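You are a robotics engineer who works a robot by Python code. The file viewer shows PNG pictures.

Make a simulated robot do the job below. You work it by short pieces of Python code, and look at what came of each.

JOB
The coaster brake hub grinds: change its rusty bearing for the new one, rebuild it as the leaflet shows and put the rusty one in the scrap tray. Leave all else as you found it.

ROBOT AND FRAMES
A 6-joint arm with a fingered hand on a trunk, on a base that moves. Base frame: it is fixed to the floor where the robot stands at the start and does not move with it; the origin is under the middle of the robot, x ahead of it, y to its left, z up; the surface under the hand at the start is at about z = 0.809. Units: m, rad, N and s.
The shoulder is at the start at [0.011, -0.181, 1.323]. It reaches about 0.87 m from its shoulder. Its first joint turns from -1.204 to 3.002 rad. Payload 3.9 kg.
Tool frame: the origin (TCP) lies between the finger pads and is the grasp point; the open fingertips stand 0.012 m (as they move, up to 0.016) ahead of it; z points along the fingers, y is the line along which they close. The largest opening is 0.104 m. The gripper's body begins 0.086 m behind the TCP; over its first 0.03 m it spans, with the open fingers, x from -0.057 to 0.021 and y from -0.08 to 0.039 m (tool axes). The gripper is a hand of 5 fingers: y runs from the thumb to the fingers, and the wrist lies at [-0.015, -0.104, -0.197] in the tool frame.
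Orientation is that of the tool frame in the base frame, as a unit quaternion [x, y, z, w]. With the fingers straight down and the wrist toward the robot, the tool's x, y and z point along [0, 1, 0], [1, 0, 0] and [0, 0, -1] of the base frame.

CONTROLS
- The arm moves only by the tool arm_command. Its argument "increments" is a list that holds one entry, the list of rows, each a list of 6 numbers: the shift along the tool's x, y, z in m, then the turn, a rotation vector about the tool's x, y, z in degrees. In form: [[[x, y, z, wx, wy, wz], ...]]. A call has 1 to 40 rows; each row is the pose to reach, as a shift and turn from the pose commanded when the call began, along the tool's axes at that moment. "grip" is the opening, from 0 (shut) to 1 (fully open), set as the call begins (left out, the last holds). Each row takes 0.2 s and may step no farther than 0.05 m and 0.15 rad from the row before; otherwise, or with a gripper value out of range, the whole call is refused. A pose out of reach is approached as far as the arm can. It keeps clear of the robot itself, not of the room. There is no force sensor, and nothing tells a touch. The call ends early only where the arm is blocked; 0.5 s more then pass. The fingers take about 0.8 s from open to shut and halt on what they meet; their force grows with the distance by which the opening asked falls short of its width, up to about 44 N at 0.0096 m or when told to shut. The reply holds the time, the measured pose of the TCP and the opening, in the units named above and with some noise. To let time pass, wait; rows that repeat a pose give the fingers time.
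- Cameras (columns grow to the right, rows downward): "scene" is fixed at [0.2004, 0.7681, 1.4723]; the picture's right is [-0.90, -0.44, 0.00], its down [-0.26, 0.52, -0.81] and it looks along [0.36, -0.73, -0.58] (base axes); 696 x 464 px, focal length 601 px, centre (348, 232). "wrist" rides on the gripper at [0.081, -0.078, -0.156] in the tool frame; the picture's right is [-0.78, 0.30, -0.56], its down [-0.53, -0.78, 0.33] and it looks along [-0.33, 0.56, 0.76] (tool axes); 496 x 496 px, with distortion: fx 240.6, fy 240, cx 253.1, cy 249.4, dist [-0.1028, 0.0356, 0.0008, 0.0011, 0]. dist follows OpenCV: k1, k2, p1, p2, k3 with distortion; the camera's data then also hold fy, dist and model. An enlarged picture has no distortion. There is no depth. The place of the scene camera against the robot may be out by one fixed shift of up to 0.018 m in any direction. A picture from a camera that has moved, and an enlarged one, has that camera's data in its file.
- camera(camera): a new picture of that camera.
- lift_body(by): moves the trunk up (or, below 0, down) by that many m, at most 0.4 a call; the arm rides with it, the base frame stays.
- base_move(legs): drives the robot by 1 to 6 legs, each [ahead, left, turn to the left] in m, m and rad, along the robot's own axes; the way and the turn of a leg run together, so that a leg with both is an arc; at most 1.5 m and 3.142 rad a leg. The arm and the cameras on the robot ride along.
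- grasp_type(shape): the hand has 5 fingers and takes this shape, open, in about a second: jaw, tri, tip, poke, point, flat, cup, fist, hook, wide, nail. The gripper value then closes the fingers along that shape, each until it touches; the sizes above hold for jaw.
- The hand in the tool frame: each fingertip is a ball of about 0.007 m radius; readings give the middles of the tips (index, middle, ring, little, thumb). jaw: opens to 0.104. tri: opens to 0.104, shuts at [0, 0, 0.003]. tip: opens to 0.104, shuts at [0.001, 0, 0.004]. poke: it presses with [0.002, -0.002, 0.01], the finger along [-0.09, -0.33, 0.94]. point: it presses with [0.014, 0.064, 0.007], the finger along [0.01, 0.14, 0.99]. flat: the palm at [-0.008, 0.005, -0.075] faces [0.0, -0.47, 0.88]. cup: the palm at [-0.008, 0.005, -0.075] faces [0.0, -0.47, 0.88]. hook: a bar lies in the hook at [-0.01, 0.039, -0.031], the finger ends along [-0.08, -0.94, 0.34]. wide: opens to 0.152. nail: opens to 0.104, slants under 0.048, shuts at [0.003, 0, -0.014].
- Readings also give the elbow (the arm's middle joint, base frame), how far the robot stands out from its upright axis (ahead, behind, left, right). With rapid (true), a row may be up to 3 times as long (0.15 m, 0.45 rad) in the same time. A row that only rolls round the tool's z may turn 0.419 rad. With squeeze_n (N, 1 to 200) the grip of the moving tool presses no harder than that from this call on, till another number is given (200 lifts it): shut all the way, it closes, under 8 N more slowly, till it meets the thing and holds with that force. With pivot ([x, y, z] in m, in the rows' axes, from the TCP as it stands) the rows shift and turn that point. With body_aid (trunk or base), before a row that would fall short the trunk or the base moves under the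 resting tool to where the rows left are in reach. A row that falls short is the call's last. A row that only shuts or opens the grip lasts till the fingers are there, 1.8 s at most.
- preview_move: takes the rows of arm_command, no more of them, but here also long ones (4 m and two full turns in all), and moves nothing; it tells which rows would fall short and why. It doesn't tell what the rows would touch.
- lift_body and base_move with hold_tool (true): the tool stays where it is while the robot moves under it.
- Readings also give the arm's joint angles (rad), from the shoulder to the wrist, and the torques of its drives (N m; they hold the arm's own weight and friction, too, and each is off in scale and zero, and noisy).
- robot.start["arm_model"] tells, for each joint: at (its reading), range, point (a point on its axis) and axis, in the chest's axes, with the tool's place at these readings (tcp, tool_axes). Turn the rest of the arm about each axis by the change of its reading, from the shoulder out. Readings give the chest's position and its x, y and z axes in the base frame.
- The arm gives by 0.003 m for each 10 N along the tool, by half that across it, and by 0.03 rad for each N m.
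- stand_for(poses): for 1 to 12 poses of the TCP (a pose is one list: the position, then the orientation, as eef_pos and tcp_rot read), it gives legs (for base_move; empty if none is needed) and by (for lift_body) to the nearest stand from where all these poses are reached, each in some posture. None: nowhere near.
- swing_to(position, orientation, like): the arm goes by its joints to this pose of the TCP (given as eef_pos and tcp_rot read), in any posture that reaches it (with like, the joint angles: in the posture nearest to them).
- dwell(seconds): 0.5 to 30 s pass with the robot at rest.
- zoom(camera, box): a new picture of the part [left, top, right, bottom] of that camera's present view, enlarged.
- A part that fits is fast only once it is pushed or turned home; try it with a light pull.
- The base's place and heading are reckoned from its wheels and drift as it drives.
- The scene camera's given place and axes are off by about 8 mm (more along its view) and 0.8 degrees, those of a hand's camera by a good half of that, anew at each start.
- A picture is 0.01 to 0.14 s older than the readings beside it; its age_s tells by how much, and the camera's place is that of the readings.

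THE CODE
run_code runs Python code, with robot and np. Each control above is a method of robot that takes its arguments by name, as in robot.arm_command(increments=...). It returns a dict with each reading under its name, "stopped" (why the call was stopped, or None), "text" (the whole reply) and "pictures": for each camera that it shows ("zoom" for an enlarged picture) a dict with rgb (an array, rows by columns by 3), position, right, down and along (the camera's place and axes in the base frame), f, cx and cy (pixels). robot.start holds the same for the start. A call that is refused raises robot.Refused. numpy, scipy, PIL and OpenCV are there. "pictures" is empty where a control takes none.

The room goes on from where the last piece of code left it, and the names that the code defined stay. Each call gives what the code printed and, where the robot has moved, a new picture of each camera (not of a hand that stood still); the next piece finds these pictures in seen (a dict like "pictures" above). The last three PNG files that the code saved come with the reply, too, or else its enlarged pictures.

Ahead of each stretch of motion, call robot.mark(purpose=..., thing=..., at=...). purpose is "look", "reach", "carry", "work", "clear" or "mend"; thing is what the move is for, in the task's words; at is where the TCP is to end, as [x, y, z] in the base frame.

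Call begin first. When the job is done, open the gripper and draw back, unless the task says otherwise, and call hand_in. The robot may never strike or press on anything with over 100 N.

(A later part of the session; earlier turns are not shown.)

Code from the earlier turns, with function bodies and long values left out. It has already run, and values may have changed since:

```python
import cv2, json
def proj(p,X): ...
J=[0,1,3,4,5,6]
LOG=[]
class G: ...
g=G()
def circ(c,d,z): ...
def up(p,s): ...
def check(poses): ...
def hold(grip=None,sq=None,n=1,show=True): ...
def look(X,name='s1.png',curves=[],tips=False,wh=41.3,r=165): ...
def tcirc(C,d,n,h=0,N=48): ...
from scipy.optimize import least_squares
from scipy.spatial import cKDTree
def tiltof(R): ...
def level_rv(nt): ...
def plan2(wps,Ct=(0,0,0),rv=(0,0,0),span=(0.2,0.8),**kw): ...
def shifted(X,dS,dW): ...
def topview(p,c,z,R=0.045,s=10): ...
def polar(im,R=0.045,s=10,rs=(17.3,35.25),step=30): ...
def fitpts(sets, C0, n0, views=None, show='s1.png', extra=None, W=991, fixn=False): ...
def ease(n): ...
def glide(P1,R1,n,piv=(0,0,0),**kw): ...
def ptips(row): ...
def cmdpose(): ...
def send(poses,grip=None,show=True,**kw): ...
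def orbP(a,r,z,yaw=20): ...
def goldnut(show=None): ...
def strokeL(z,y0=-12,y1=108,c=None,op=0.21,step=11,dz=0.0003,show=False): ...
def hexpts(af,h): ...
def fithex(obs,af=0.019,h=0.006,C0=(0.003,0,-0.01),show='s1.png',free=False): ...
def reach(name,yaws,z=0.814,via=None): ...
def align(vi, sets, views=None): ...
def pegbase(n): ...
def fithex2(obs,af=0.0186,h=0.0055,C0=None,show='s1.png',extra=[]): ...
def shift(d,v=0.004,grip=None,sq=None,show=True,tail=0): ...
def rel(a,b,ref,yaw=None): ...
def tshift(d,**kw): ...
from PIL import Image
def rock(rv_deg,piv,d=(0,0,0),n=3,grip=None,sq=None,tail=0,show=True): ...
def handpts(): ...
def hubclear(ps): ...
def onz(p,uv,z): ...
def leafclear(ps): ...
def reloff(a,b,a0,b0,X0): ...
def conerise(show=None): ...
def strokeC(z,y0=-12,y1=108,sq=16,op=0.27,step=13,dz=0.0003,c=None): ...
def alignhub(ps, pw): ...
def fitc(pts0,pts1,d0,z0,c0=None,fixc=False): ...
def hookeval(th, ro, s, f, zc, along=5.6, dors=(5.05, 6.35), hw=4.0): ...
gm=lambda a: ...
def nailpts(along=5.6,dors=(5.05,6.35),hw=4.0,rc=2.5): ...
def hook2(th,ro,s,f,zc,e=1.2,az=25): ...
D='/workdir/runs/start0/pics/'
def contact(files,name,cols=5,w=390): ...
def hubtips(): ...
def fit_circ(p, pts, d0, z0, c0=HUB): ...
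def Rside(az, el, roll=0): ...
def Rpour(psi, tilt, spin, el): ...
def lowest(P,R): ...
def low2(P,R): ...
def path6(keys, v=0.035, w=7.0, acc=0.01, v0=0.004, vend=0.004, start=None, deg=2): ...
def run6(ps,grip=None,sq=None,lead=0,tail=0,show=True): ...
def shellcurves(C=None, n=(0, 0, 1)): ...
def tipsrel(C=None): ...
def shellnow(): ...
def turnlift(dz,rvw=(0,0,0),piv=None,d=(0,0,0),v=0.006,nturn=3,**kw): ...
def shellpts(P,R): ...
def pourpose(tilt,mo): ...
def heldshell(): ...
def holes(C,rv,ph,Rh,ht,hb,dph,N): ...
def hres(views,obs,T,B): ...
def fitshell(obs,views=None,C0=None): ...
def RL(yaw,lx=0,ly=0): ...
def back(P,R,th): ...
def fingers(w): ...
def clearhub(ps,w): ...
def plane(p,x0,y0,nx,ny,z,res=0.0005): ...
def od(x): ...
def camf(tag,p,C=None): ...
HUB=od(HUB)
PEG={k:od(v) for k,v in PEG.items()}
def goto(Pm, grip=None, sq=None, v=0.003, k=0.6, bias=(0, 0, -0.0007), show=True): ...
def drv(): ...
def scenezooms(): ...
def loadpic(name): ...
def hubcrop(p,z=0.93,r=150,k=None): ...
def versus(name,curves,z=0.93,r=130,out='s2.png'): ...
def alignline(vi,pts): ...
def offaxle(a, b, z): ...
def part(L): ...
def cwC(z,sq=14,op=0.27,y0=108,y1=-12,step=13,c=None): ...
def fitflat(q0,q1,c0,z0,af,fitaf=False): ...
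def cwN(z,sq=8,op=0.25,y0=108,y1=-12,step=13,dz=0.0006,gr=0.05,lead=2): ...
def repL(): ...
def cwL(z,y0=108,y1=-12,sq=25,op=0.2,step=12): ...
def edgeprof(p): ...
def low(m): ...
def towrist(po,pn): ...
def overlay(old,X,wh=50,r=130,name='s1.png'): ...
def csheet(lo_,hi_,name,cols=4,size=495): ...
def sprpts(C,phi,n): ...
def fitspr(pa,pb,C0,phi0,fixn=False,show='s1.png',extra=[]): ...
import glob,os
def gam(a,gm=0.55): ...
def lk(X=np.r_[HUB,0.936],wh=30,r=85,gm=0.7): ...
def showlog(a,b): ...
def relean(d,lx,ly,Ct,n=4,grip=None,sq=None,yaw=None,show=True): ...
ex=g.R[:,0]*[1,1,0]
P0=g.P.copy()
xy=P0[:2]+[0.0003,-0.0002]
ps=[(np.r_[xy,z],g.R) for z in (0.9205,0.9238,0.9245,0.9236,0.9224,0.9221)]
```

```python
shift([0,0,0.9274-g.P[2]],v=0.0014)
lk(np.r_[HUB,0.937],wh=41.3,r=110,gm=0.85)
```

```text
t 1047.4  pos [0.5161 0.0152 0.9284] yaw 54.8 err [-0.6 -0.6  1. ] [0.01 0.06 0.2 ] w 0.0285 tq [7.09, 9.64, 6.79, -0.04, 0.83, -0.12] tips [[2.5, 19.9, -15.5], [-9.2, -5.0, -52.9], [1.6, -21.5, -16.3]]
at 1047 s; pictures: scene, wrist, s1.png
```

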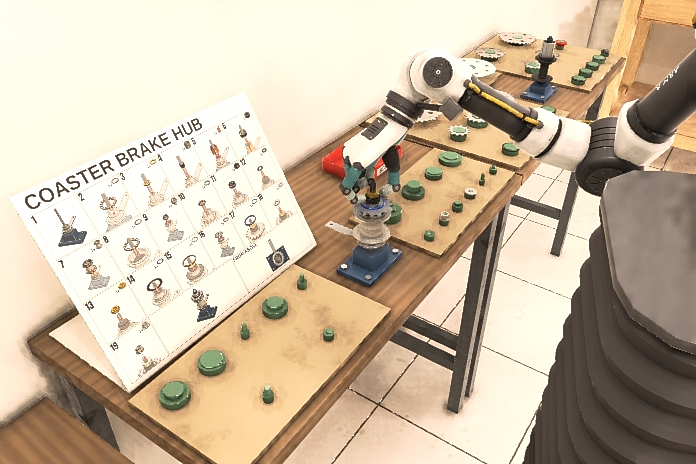

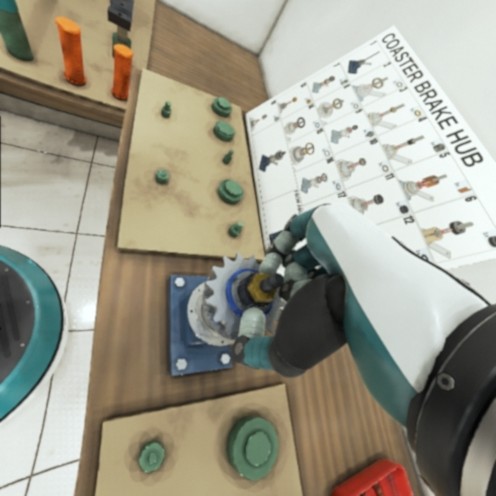

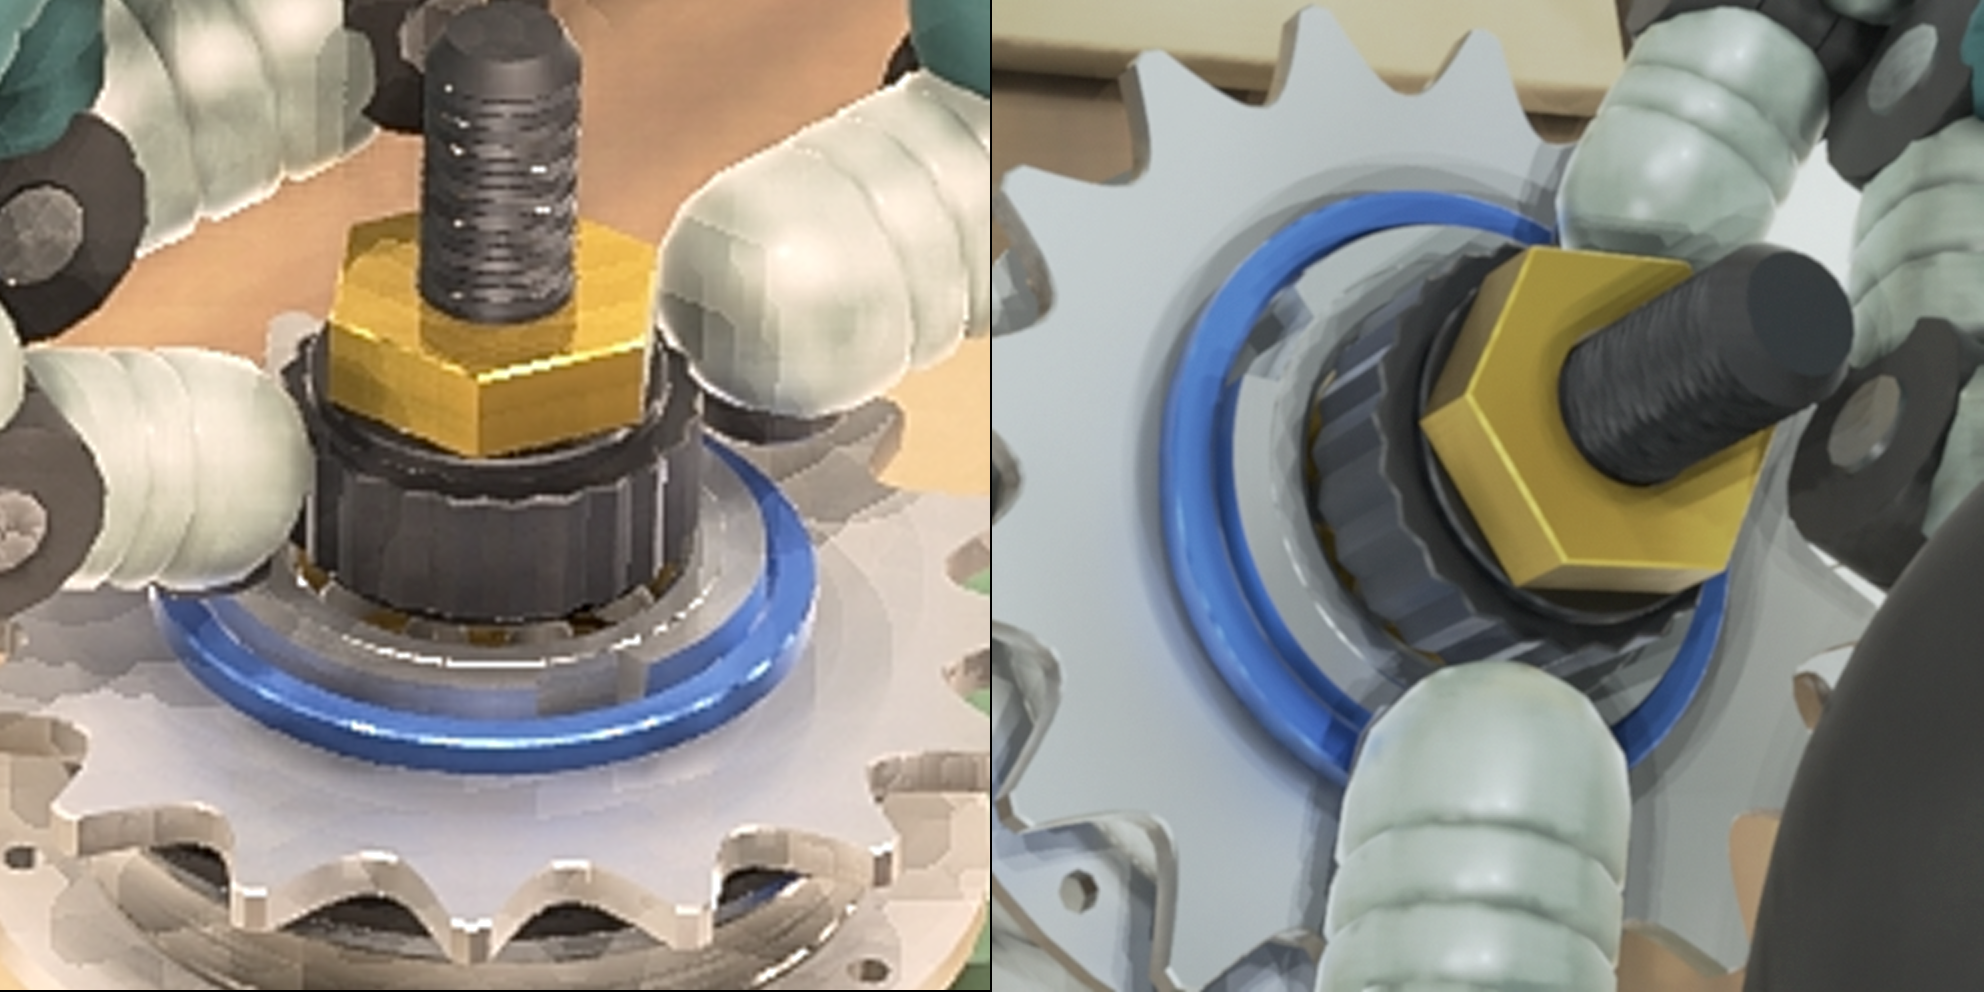

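```python
idx=[i for i,L in enumerate(LOG) if 'cmd' in L and np.linalg.norm(L['cmd'][0][:2]-PEG['r4'][:2])<0.012];print(idx)
showlog(idx[0]-10,idx[-1]+2)
fs=sorted([os.path.basename(f)[:-4] for f in glob.glob(D+'*_zoom.png')],key=lambda s:int(s.split('_')[0]))
for f in fs:
    k=int(f.split('_')[0])
    if 560<k<730:
        j=json.load(open(D+f+'.json'))
        if j['position'][2]<1.3:print(f,np.round(j['position'],4),round(j['f']))
```

```text
[104, 105, 106]
94 159.8 nail cmd [0.5157 0.0158 0.9505] meas [0.5154 0.0165 0.9495] yaw 63 lean [0. 0. 0.] w 0.0303
95 161.3 nail cmd [0.5157 0.0158 0.9505] meas [0.516  0.0174 0.951 ] yaw 63 lean [0. 0. 0.] w 0.0142
96 162.4 nail cmd [0.5159 0.0164 0.959 ] meas [0.515  0.0173 0.9576] yaw 67 lean [0. 0. 0.] w 0.0136
97 165.9 nail cmd [ 0.4366 -0.1539  0.833 ] meas [ 0.4372 -0.1542  0.833 ] yaw 20 lean [0. 0. 0.] w 0.0136
98 167.0 nail cmd [ 0.4357 -0.1537  0.8148] meas [ 0.436  -0.1519  0.8154] yaw 20 lean [0. 0. 0.] w 0.0136
99 169.0 nail cmd [ 0.4357 -0.1537  0.8148] meas [ 0.436  -0.1522  0.8154] yaw 20 lean [0. 0. 0.] w 0.0316
100 172.1 nail cmd [0.5145 0.0143 0.9462] meas [0.5148 0.0156 0.9461] yaw 20 lean [0. 0. 0.] w 0.0316
101 173.1 nail cmd [0.5145 0.014  0.9451] meas [0.514  0.0157 0.9444] yaw 20 lean [0. 0. 0.] w 0.0316
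102 174.4 nail cmd [0.5145 0.014  0.9451] meas [0.5135 0.0151 0.9464] yaw 20 lean [0. 0. 0.] w 0.0183
103 175.5 nail cmd [0.5145 0.014  0.9545] meas [0.5131 0.0158 0.9545] yaw 20 lean [0. 0. 0.] w 0.0177
104 179.7 nail cmd [ 0.4195 -0.2714  0.825 ] meas [ 0.4195 -0.2702  0.8254] yaw -20 lean [0. 0. 0.] w 0.0177
105 180.7 nail cmd [ 0.4188 -0.2712  0.815 ] meas [ 0.4175 -0.27    0.8163] yaw -20 lean [0. 0. 0.] w 0.0177
106 182.2 nail cmd [ 0.4188 -0.2712  0.815 ] meas [ 0.4172 -0.2701  0.816 ] yaw -20 lean [0. 0. 0.] w 0.0426
107 185.5 nail cmd [0.5145 0.0143 0.957 ] meas [0.5155 0.0153 0.9582] yaw 20 lean [0. 0. 0.] w 0.0426
566_zoom [ 0.4064 -0.0187  1.1181] 1415
570_zoom [ 0.4064 -0.0187  1.1181] 1415
573_zoom [ 0.4064 -0.0187  1.1181] 1415
576_zoom [ 0.4064 -0.0187  1.1181] 1415
583_zoom [0.4027 0.029  1.1137] 1419
586_zoom [0.4027 0.029  1.1137] 1419
596_zoom [ 0.4087 -0.0141  1.1232] 1416
604_zoom [0.4036 0.007  1.1076] 1421
607_zoom [0.4036 0.007  1.1076] 1421
615_zoom [ 0.4086 -0.0155  1.1074] 1418
621_zoom [ 0.4108 -0.0229  1.1145] 1419
628_zoom [ 0.3365 -0.1053  0.9897] 1418
635_zoom [ 0.3353 -0.1035  0.9723] 1418
644_zoom [0.4138 0.0643 1.1027] 1418
652_zoom [0.4126 0.0641 1.1029] 1419
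658_zoom [0.4126 0.0647 1.1113] 1419
687_zoom [ 0.3727 -0.1679  0.9817] 1418
698_zoom [ 0.371  -0.1681  0.9729] 1421
707_zoom [0.4143 0.0637 1.1147] 938
711_zoom [0.4143 0.0637 1.1147] 1762
717_zoom [0.4494 0.1024 1.0808] 1063
725_zoom [0.45   0.1022 1.079 ] 1302
at 1047 s; pictures: none, as the robot has not moved
```

```python
robot.mark(purpose='clear',thing='snap ring 17',at=[round(float(x),4) for x in (g.P[0],g.P[1],0.975)])
hold(0.31,5,n=1)
robot.mark(purpose='reach',thing='steel washer 18',at=[0.4188,-0.2712,0.8135])
wps=[(g.P[0]-0.001,g.P[1],0.978,55,0.02),(0.497,-0.055,0.980,20),(0.455,-0.20,0.885,-12),(0.4185,-0.2712,0.845,-20),(0.4185,-0.2712,0.824,-20,0.01)]
ps=plan2(wps,(0,0,0),(0,0,0),span=(0.25,0.7),v=0.04,acc=0.01,blend=0.022)
print(len(ps),check(ps))
run6(ps)
versus('136_zoom',[circ(HUB,0.0404,0.9315),circ(HUB,0.0404,0.929)],z=0.932,r=110)
look(np.r_[PEG['r4'][:2],0.822],'s1.png',wh=35,r=85)
```

```text
t 1048.2  pos [0.5161 0.015  0.9281] yaw 54.8 err [-0.6 -0.9  0.7] [0.01 0.07 0.19] w 0.0321 tq [7.6, 8.21, 6.74, -0.11, 0.74, -0.13] tips [[2.0, 22.8, -14.1], [-9.0, -4.1, -47.3], [1.2, -24.2, -15.2]]
18 None
t 1052.9  pos [ 0.4169 -0.2723  0.8232] yaw -19.9 err [-1.6 -1.1 -0.8] [0.19 0.   0.13] w 0.0321 tq [1.17, 14.97, 3.71, -0.86, 0.16, -0.1] tips [[2.0, 22.8, -14.1], [-9.0, -4.1, -47.3], [1.2, -24.2, -15.2]]
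at 1053 s; pictures: scene, wrist, s2.png, s1.png
```

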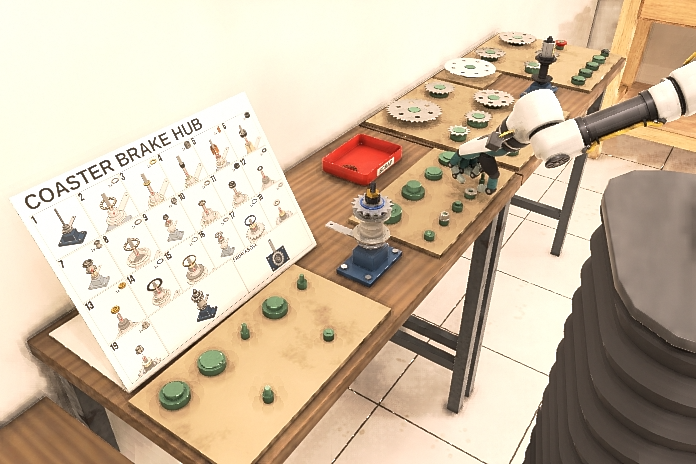

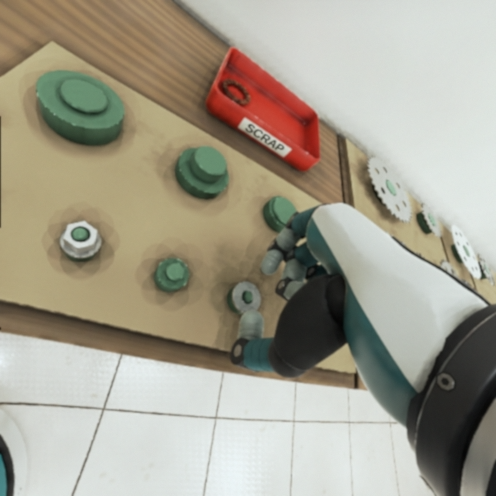

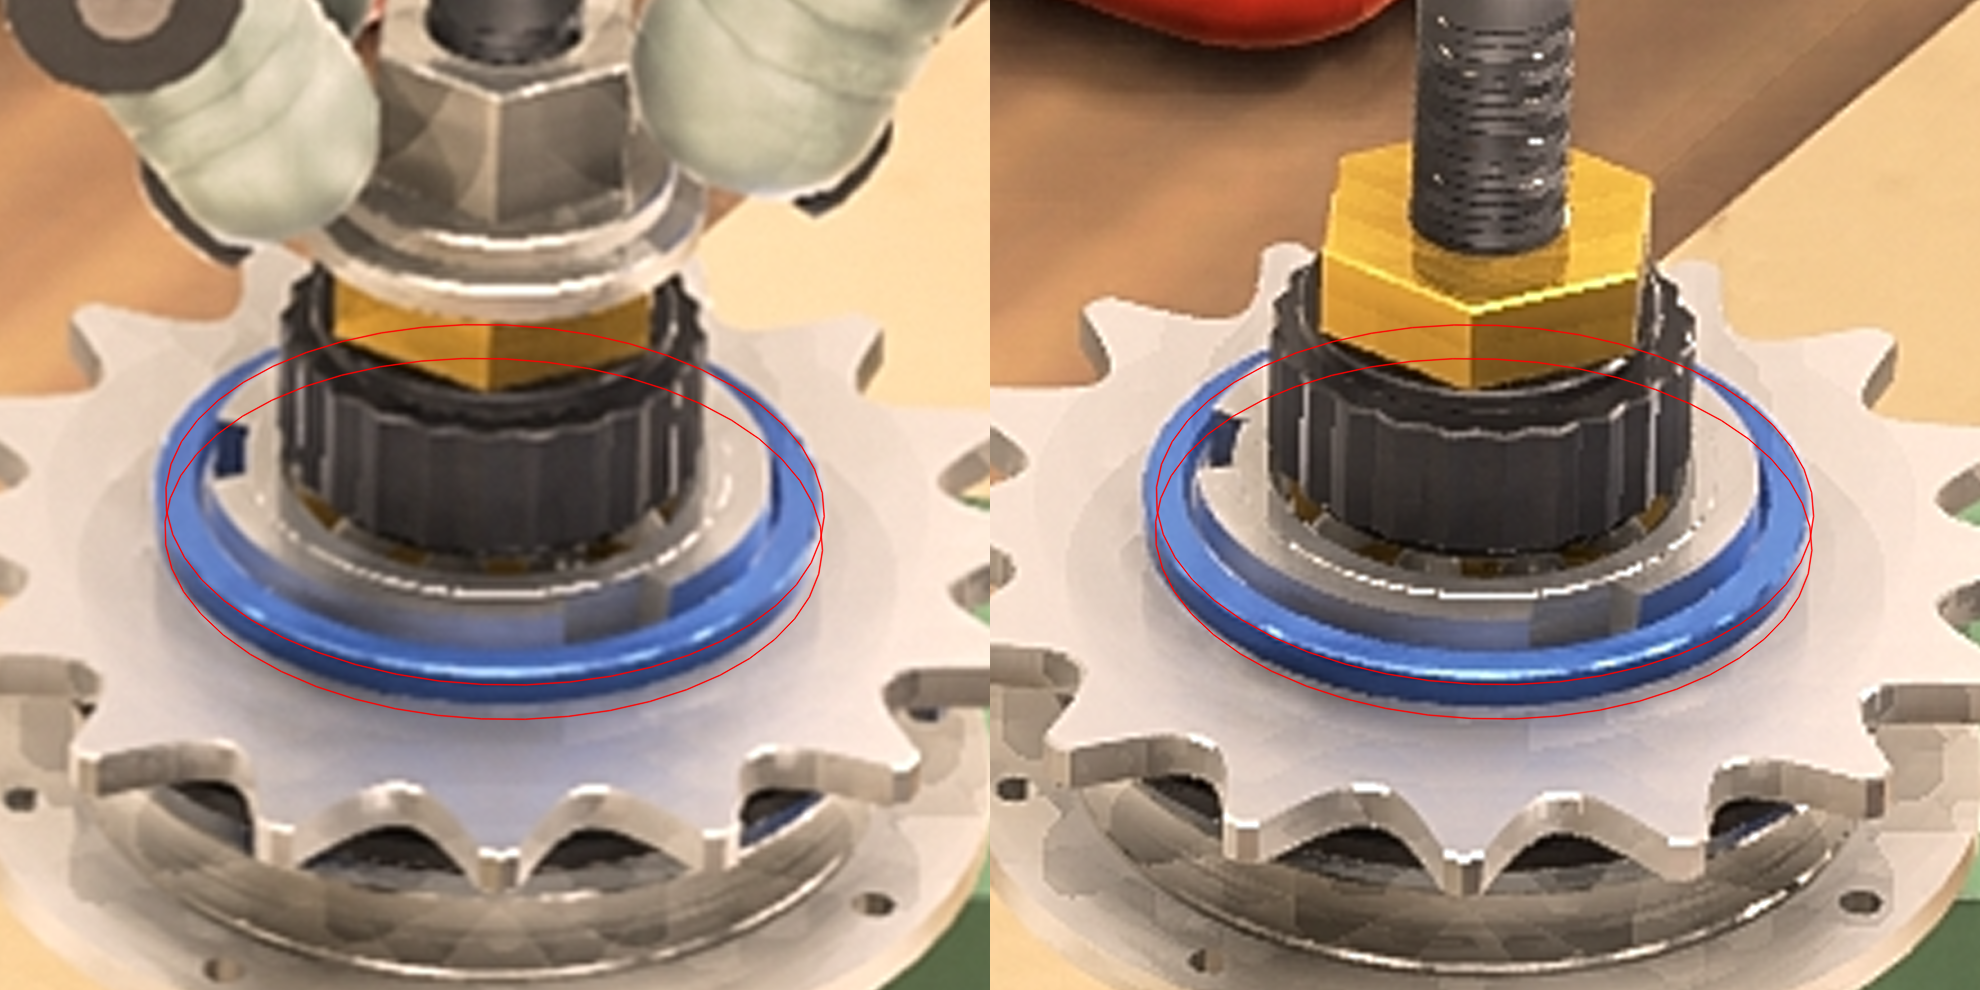

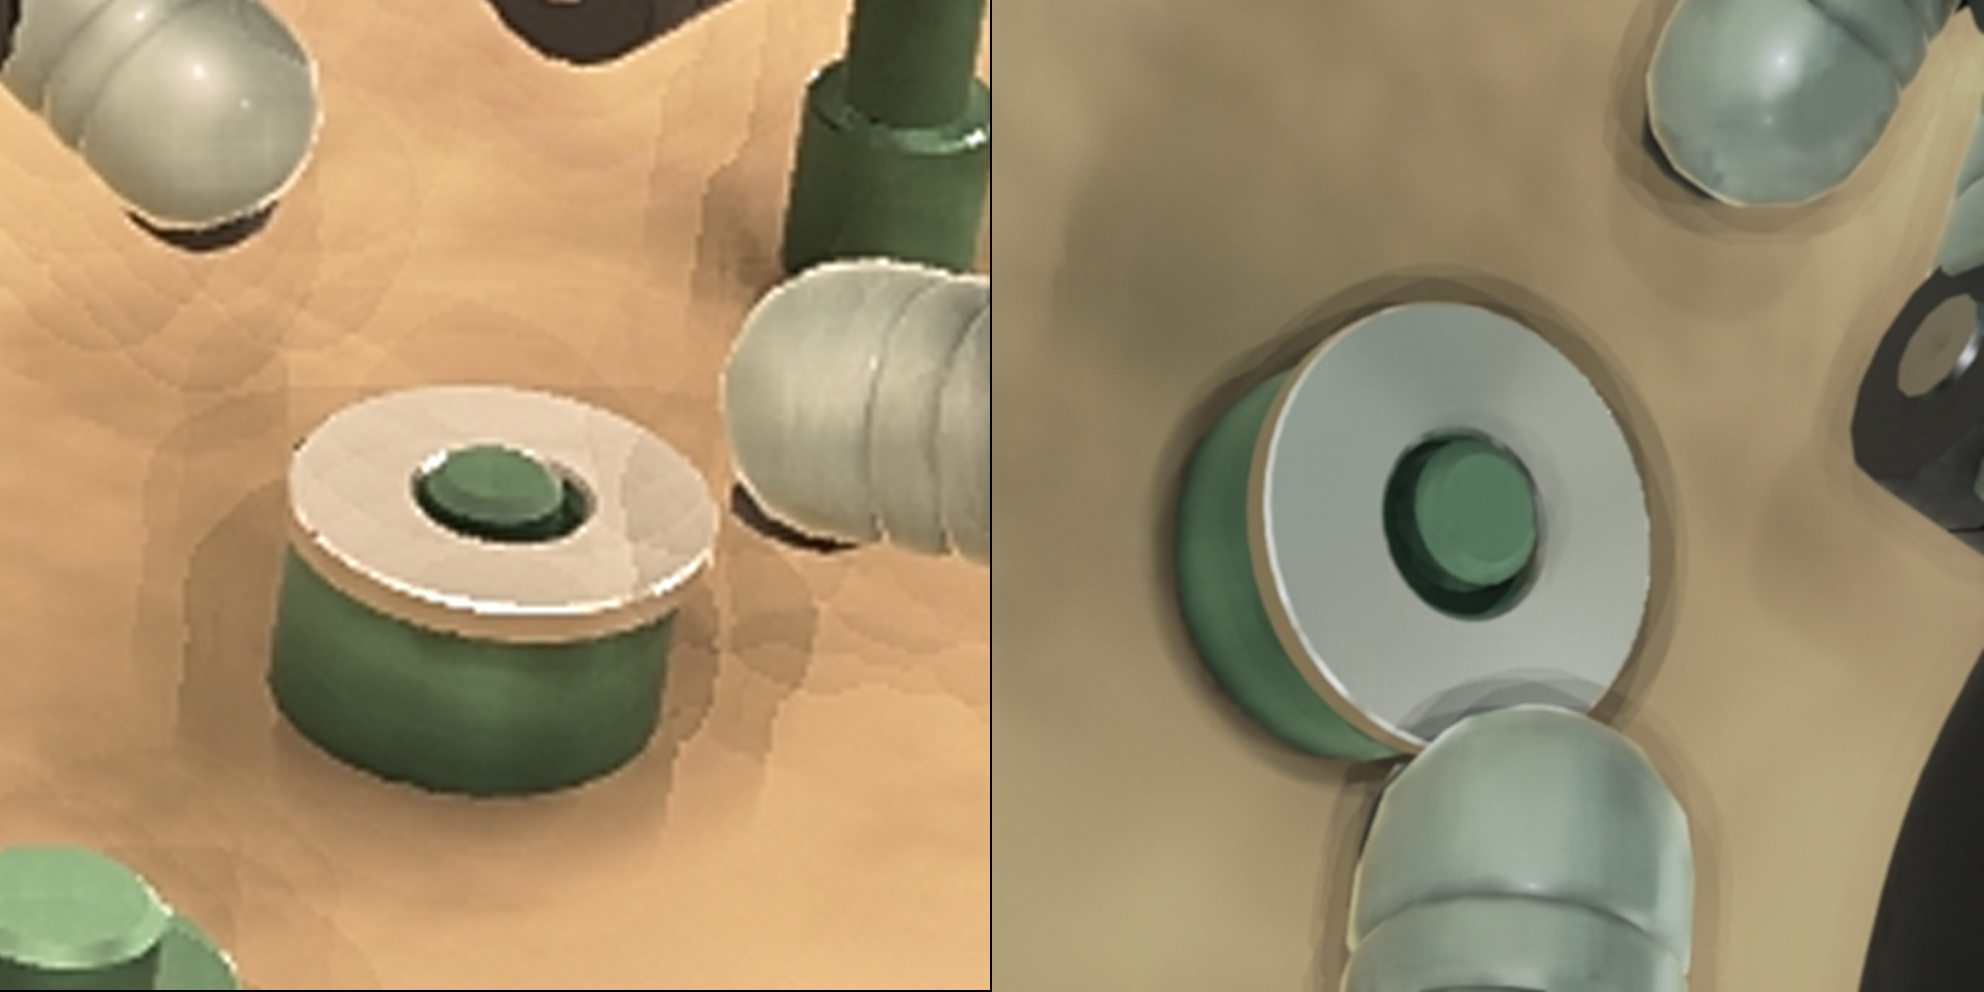

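```python
WO,WI=0.025,0.0107
sets=[(0,WO,0,[(289,480),(320,425),(400,392),(480,385),(580,400),(670,445),(716,510),(690,570),(600,607),(500,610),(400,585),(320,535)]),
(0,WI,0,[(412,492),(450,532),(520,544),(580,530),(598,500)]),
(1,WO,0,[(1440,302),(1530,325),(1610,405),(1648,520),(1640,630),(1605,710),(1266,500),(1285,610),(1340,700),(1300,375)]),
(1,WI,0,[(1383,510),(1405,580),(1470,620),(1410,443),(1530,580)])]
Cw,n_,rms=fitpts(sets,np.r_[PEG['r4'][:2],0.822],[0,0,1],fixn=True)
print(Cw,rms,((Cw-g.mP)@g.mR*1e3).round(1))
```

```text
[ 0.4151 -0.2674  0.8234] 0.44701448253851206 [ 4.  -3.3 -0.3]
at 1053 s; pictures: s1.png
```

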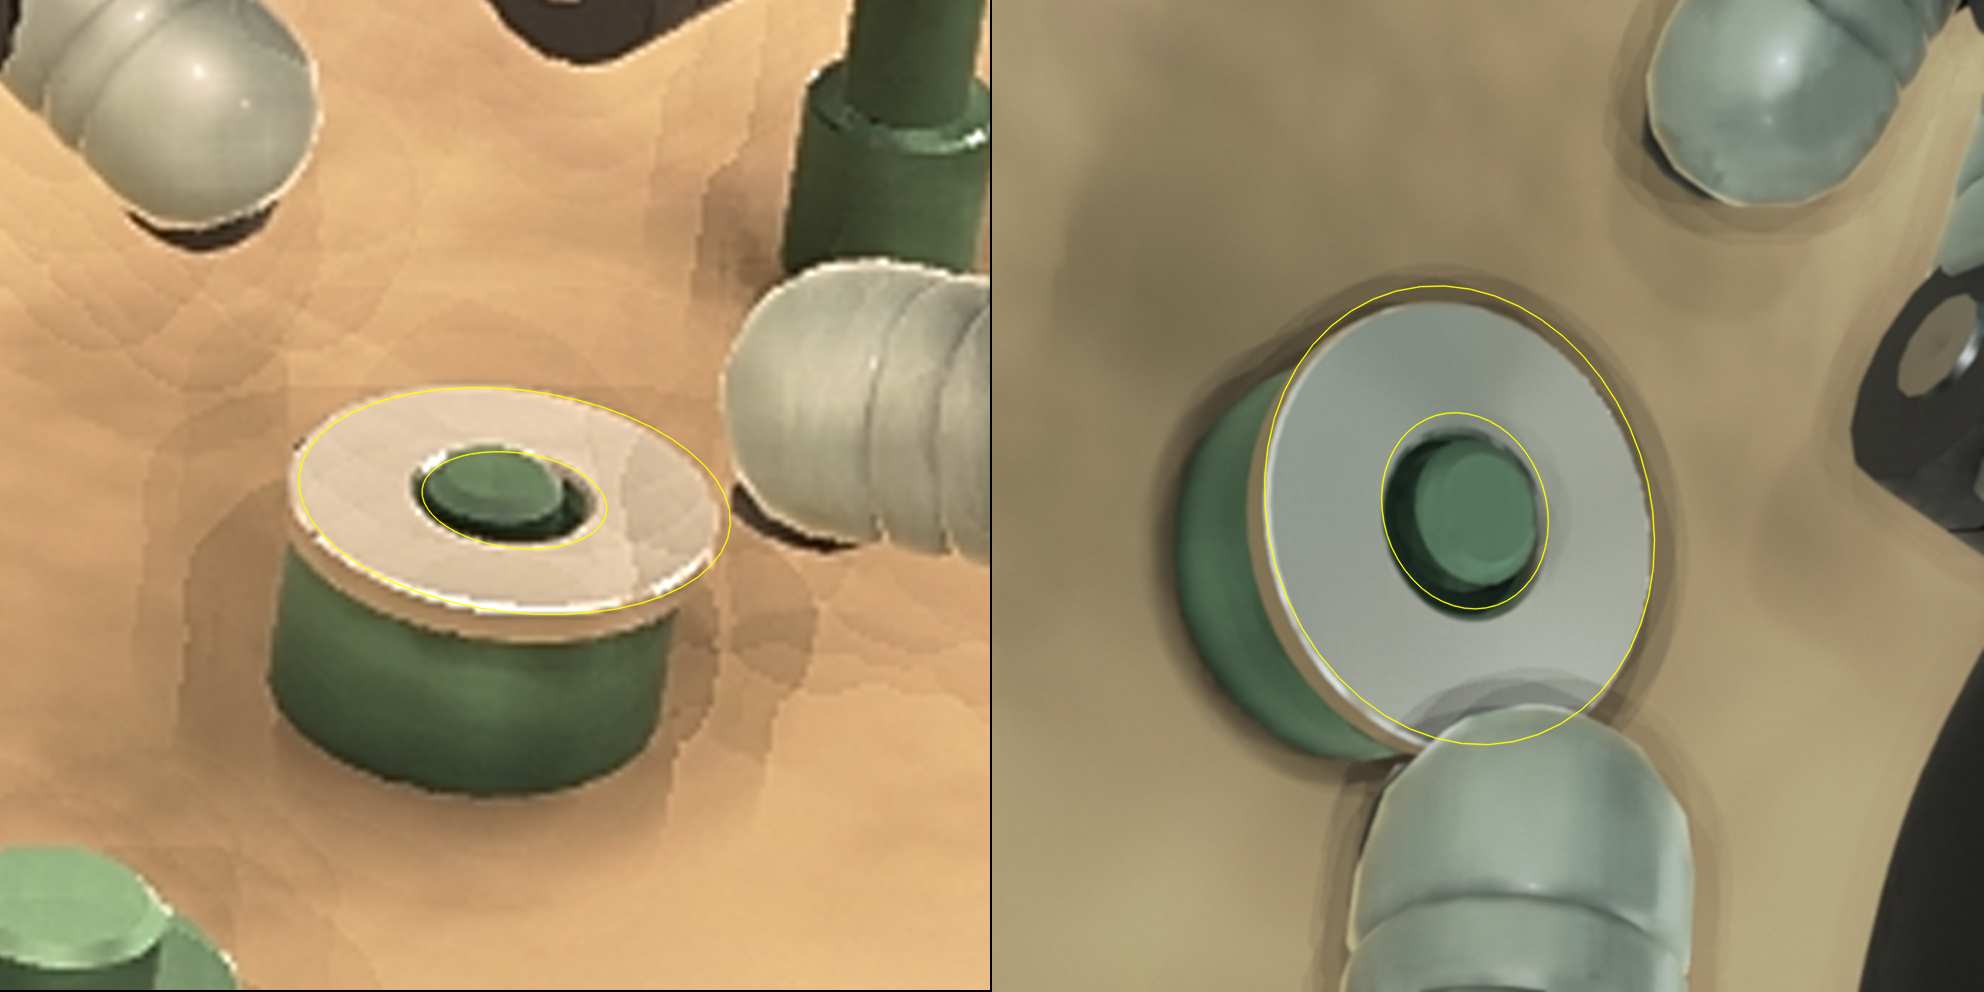

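```python
def fit1(view,sets,C0,z,W=991):
    def res(x):
        o=[]
        for d,hh,q in sets:
            q=np.array(q,float)-[W,0];u=proj(view,tcirc(np.r_[C0[:2]+x*1e-3,z],d,np.array([0,0,1.]),hh,N=1440))
            dd,i=cKDTree(u).query(q);tg=u[(i+1)%len(u)]-u[i-1];tg/=np.linalg.norm(tg,axis=1)[:,None]
            o.append((q-u[i])[:,0]*tg[:,1]-(q-u[i])[:,1]*tg[:,0])
        return np.concatenate(o)
    s=least_squares(res,np.zeros(2),jac=lambda d:np.stack([(res(d+e*0.05)-res(d-e*0.05))/0.1 for e in np.eye(2)],1))
    return np.r_[C0[:2]+s.x*1e-3,z],np.sqrt((s.fun**2).mean())
for z in (0.8218,0.823):
    C_,r_=fit1(g.views[1],[s[1:] for s in sets if s[0]==1],Cw,z);print(C_,r_,((C_-g.mP)@g.mR*1e3).round(1))
a=loadpic('698_zoom');b=loadpic('658_zoom')
Image.fromarray(np.hstack([up(a,2)['rgb'],up(b,2)['rgb']])).save('s1.png')
for i in (103,104,105):print((np.array(LOG[i]['fingertips'])[[0,4]]*1e3).tolist())
```

```text
[ 0.4148 -0.2684  0.8218] 3.5263693470767965 [ 2.9 -3.2  1.4]
[ 0.4145 -0.2677  0.823 ] 3.3034801661356292 [ 3.5 -3.8  0.2]
[[2.7, 16.400000000000002, -12.9], [1.8, -18.4, -14.5]]
[[2.7, 16.400000000000002, -12.9], [2.1, -19.7, -13.2]]
[[2.7, 16.400000000000002, -12.9], [2.1, -19.7, -13.2]]
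at 1053 s; pictures: s1.png
```

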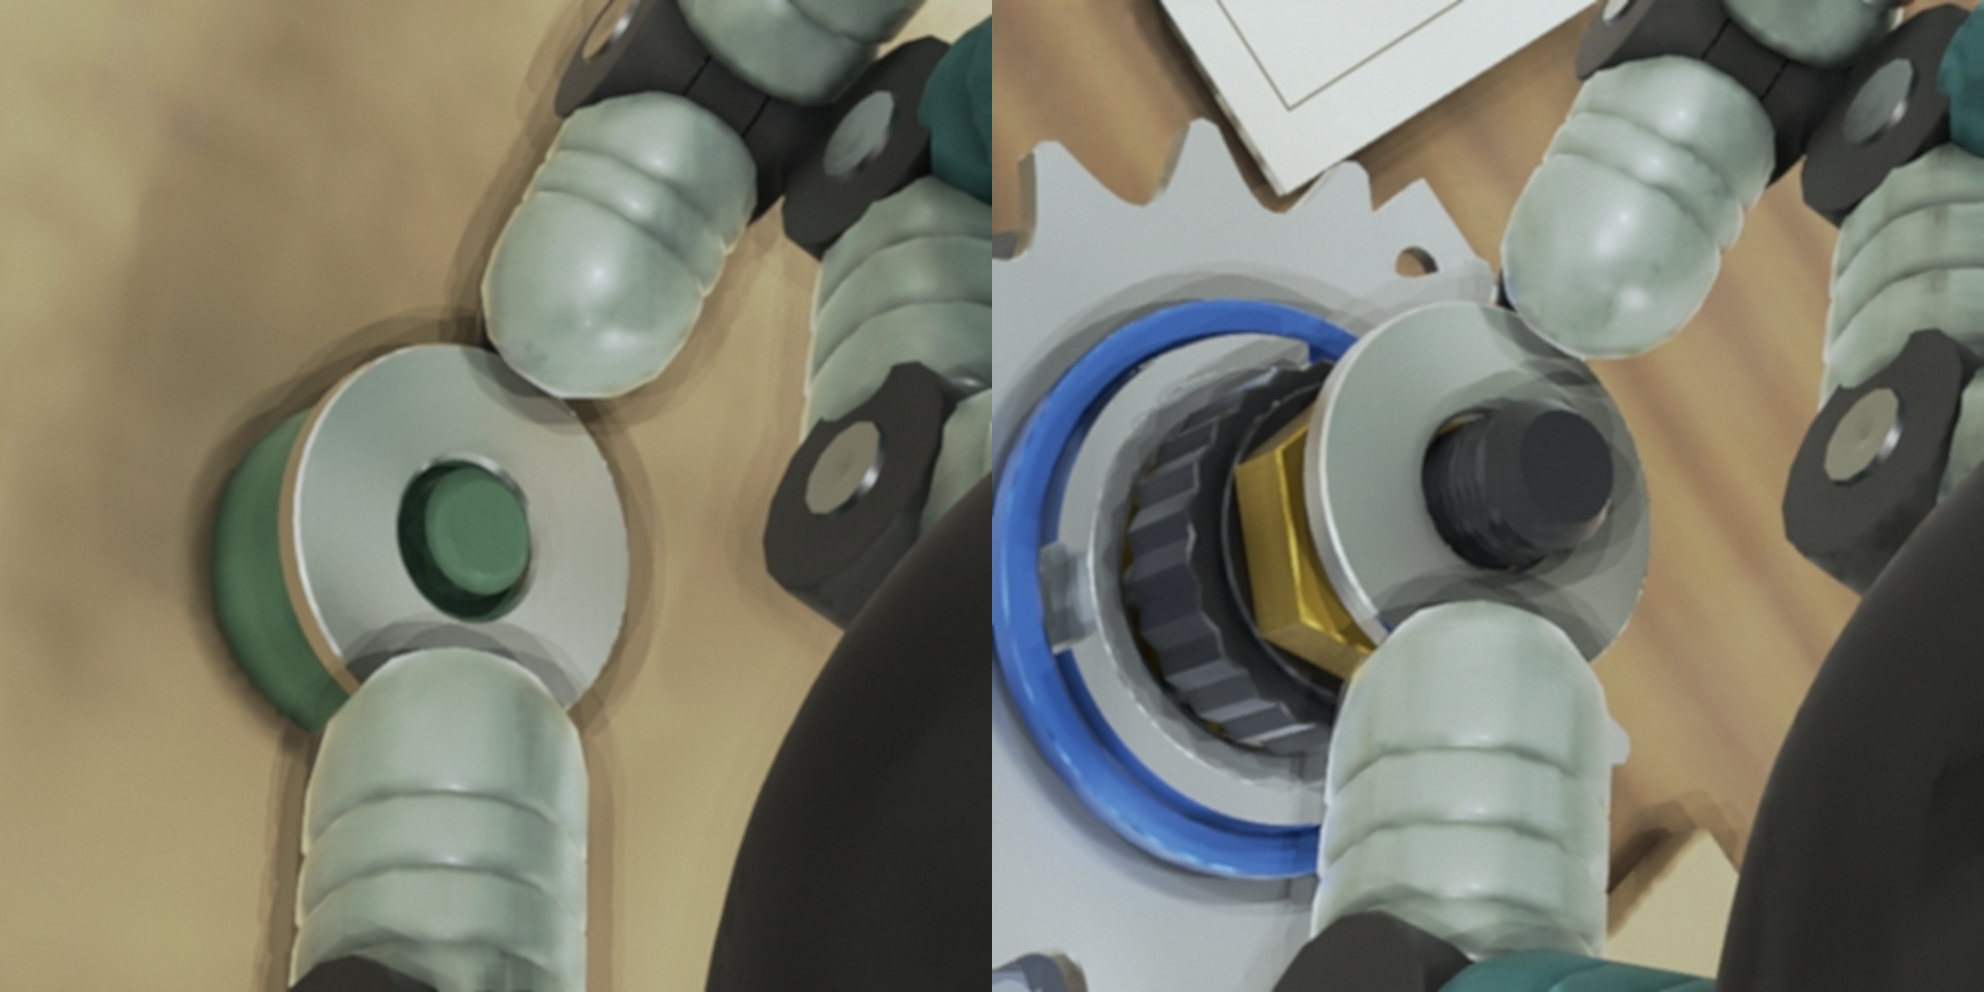

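```python
T=np.array([0.4165,-0.2709,0.8140]);P0=g.P.copy()
ps=[(np.r_[P0[:2]+(T-P0)[:2]*min(1,s*1.5),P0[2]+(T-P0)[2]*s],g.R) for s in (0.2,0.5,0.78,0.94,1.0)]
send(ps)
overlay('698_zoom',np.r_[Cw[:2],0.821],wh=35,r=85)
```

```text
t 1054.3  pos [ 0.4156 -0.2722  0.8133] yaw -19.9 err [-0.9 -1.3 -0.7] [0.17 0.04 0.12] w 0.0321 tq [0.65, 15.32, 4.46, -0.9, 0.2, -0.1] tips [[2.0, 22.8, -14.1], [-9.0, -4.1, -47.3], [1.2, -24.2, -15.2]]
at 1054 s; pictures: scene, wrist, s1.png
```

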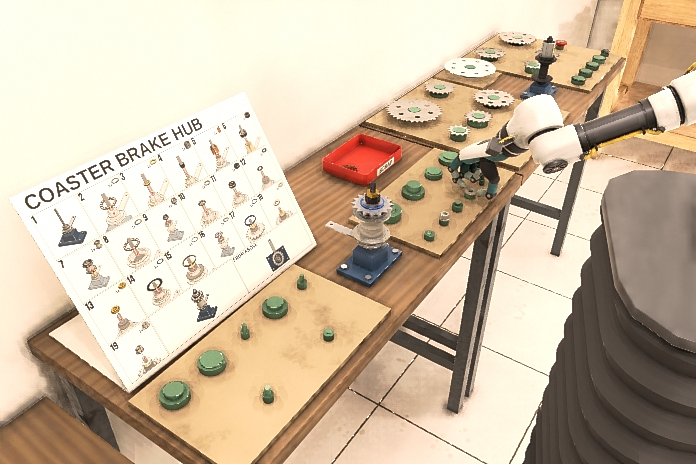

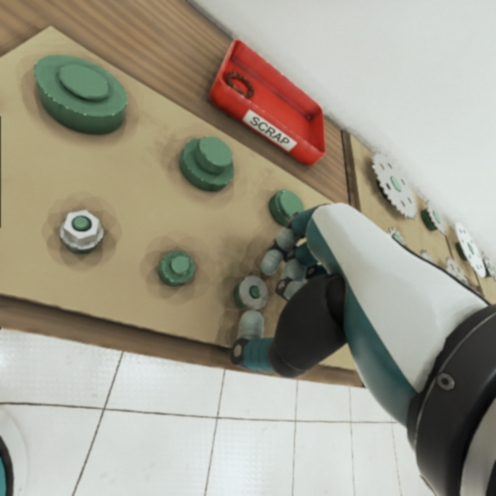

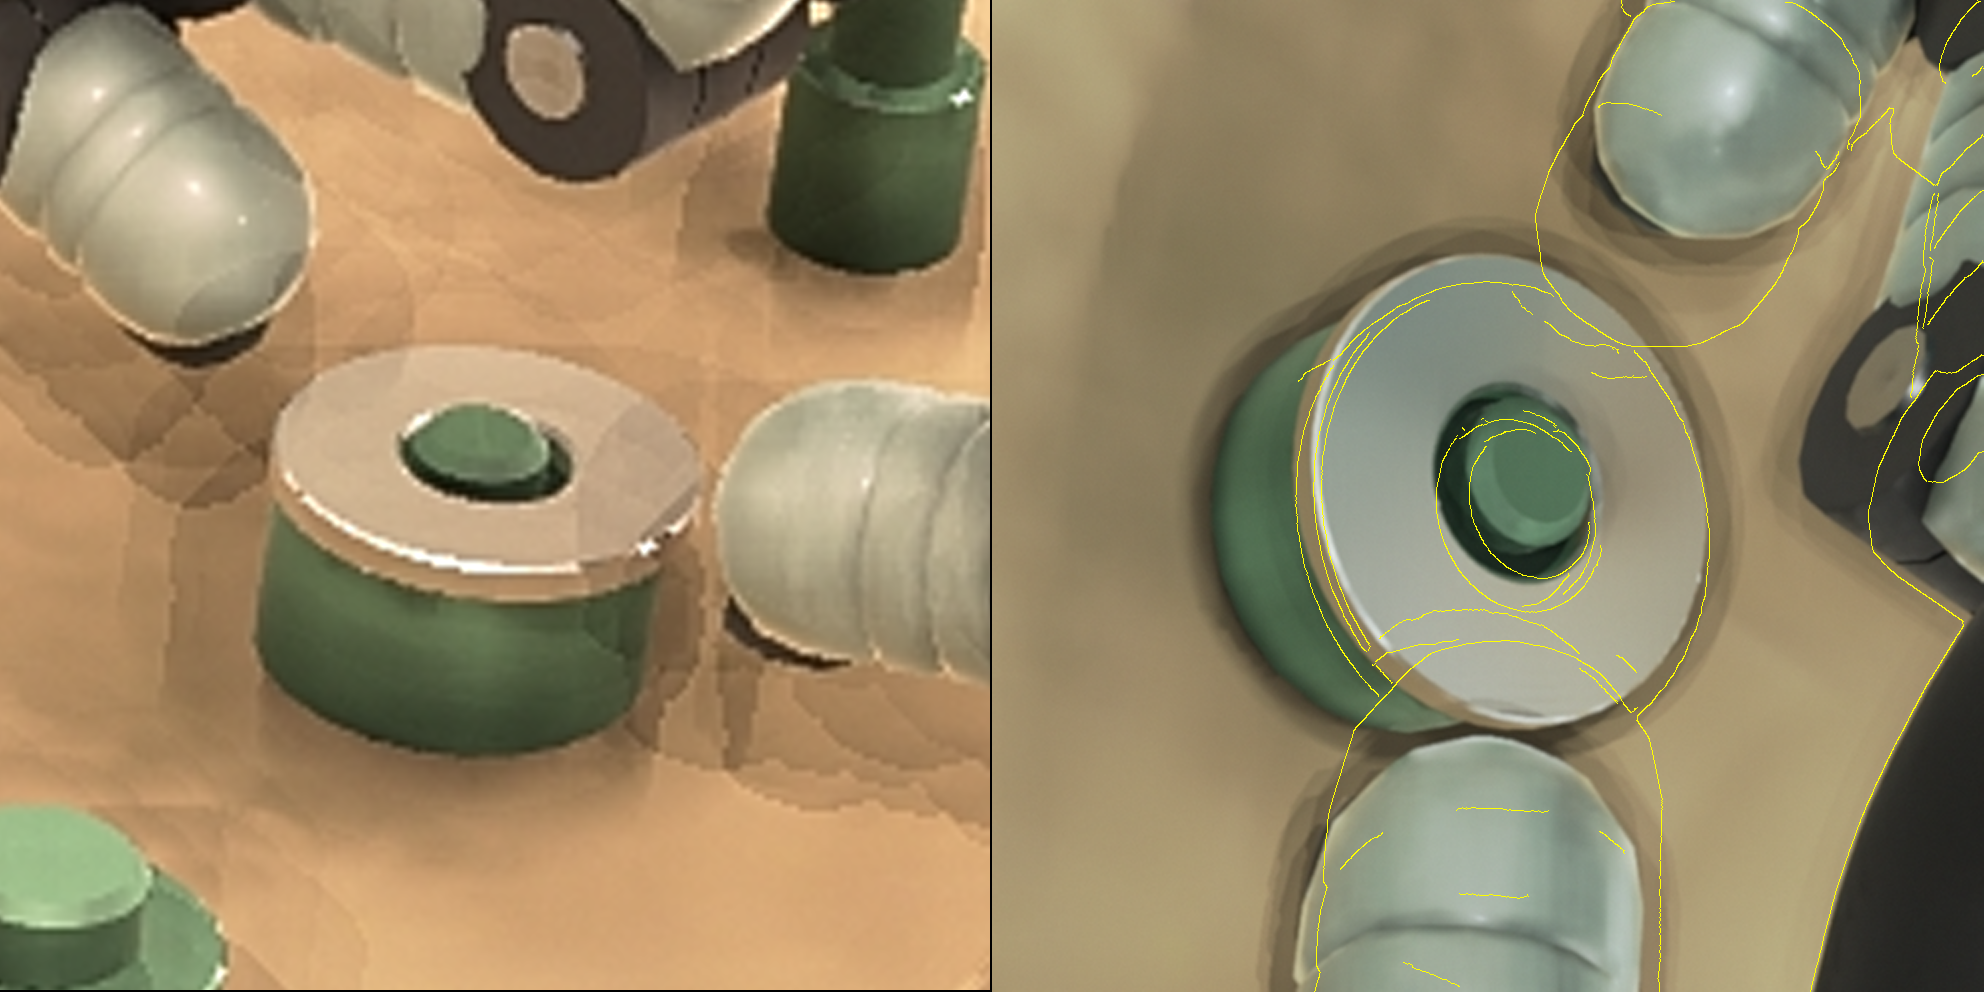

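```python
shift([0.0002,0.0007,0.0001],v=0.0004)
overlay('698_zoom',np.r_[Cw[:2],0.821],wh=35,r=85)
```

```text
t 1054.8  pos [ 0.4158 -0.272   0.8134] yaw -19.9 err [-0.9 -1.8 -0.7] [0.18 0.03 0.13] w 0.0321 tq [0.71, 15.64, 3.82, -0.94, 0.33, -0.11] tips [[2.0, 22.8, -14.1], [-9.0, -4.1, -47.3], [1.2, -24.2, -15.2]]
at 1055 s; pictures: scene, wrist, s1.png
```

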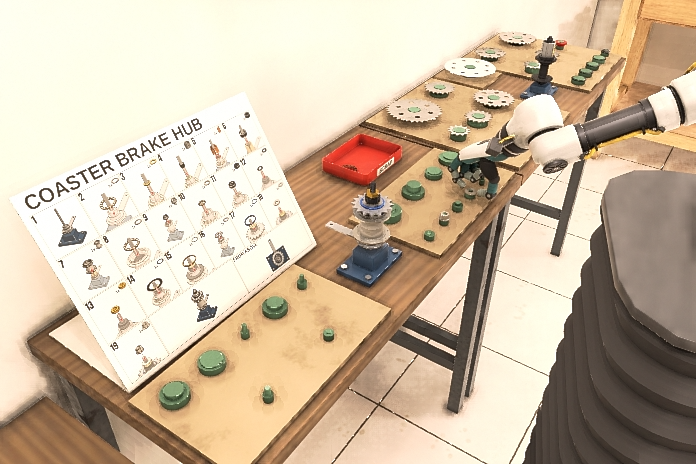

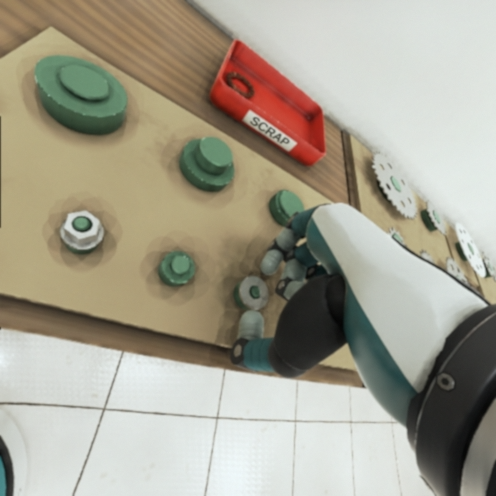

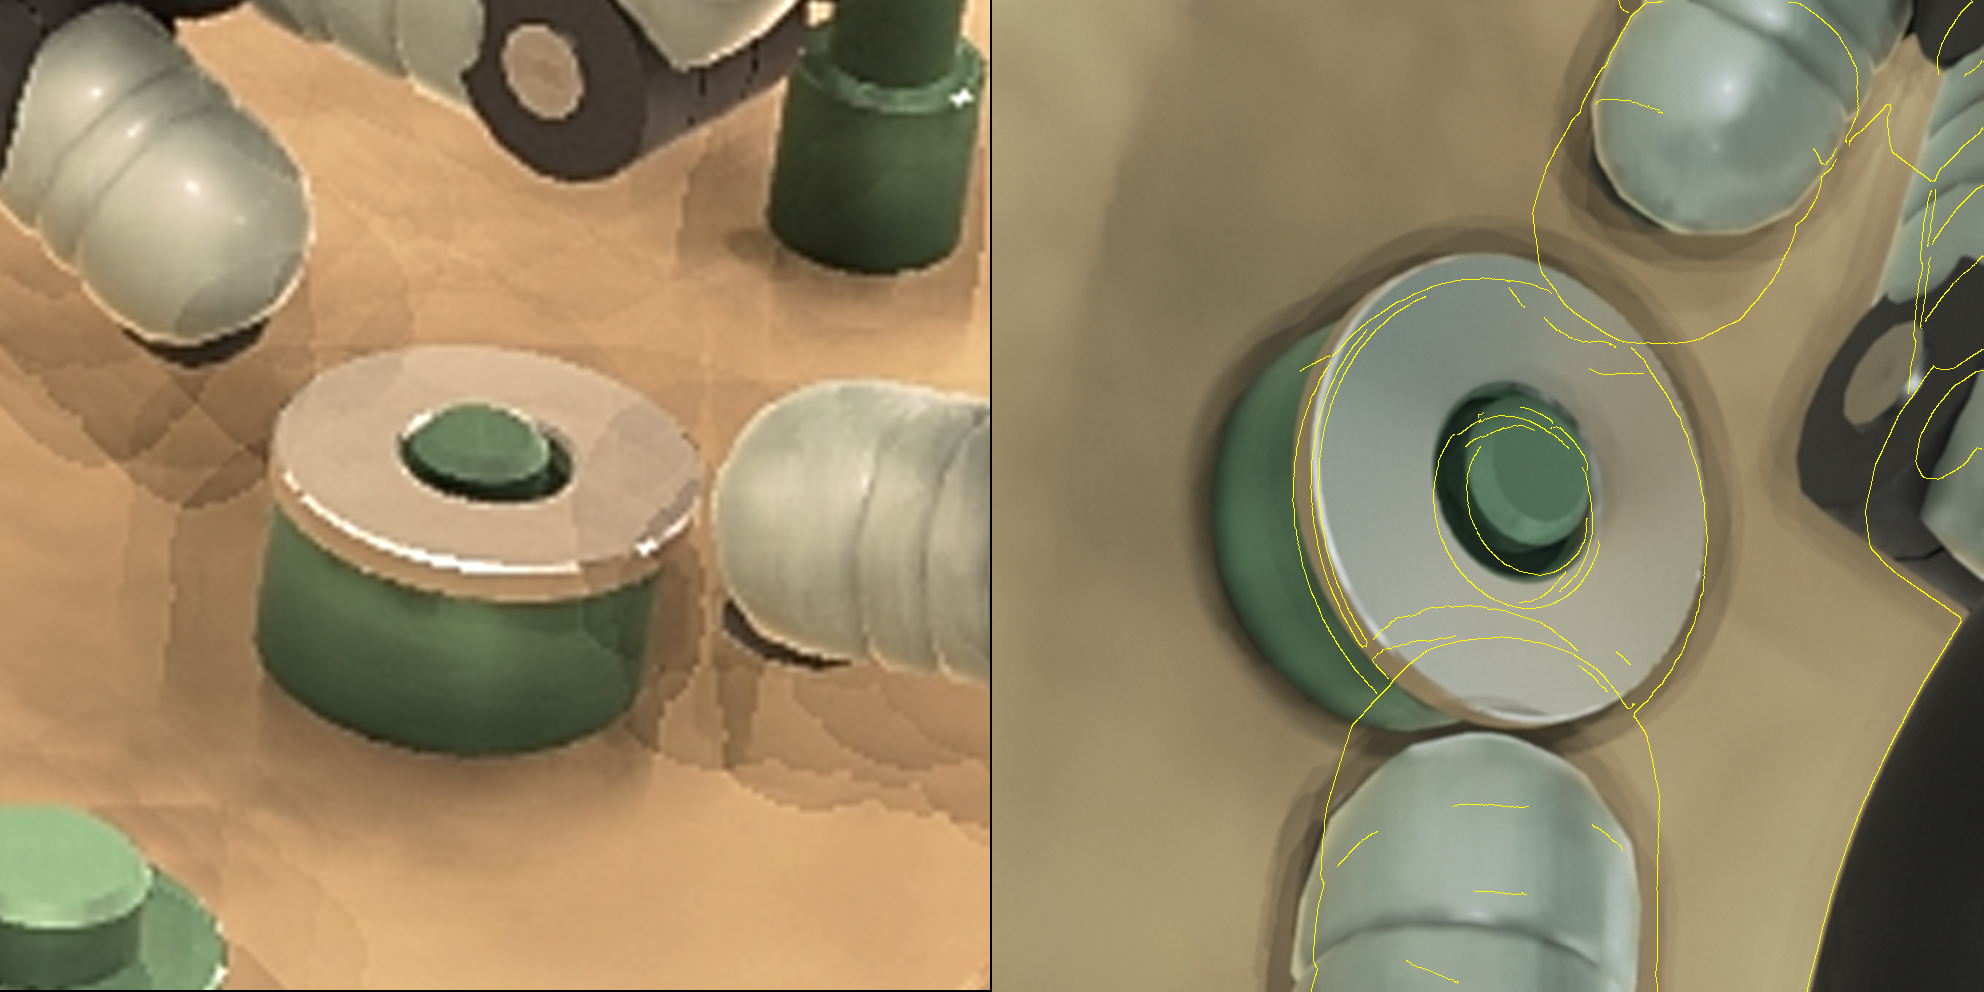

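```python
shift([0.0001,0.0005,0.0001],v=0.0003)
overlay('698_zoom',np.r_[Cw[:2],0.821],wh=35,r=85)
```

```text
t 1055.5  pos [ 0.4159 -0.2719  0.8134] yaw -19.8 err [-0.9 -2.2 -0.8] [ 0.3  -0.    0.22] w 0.0321 tq [0.82, 15.46, 3.79, -0.86, 0.42, -0.11] tips [[2.0, 22.8, -14.1], [-9.0, -4.1, -47.3], [1.2, -24.2, -15.2]]
at 1056 s; pictures: scene, wrist, s1.png
```

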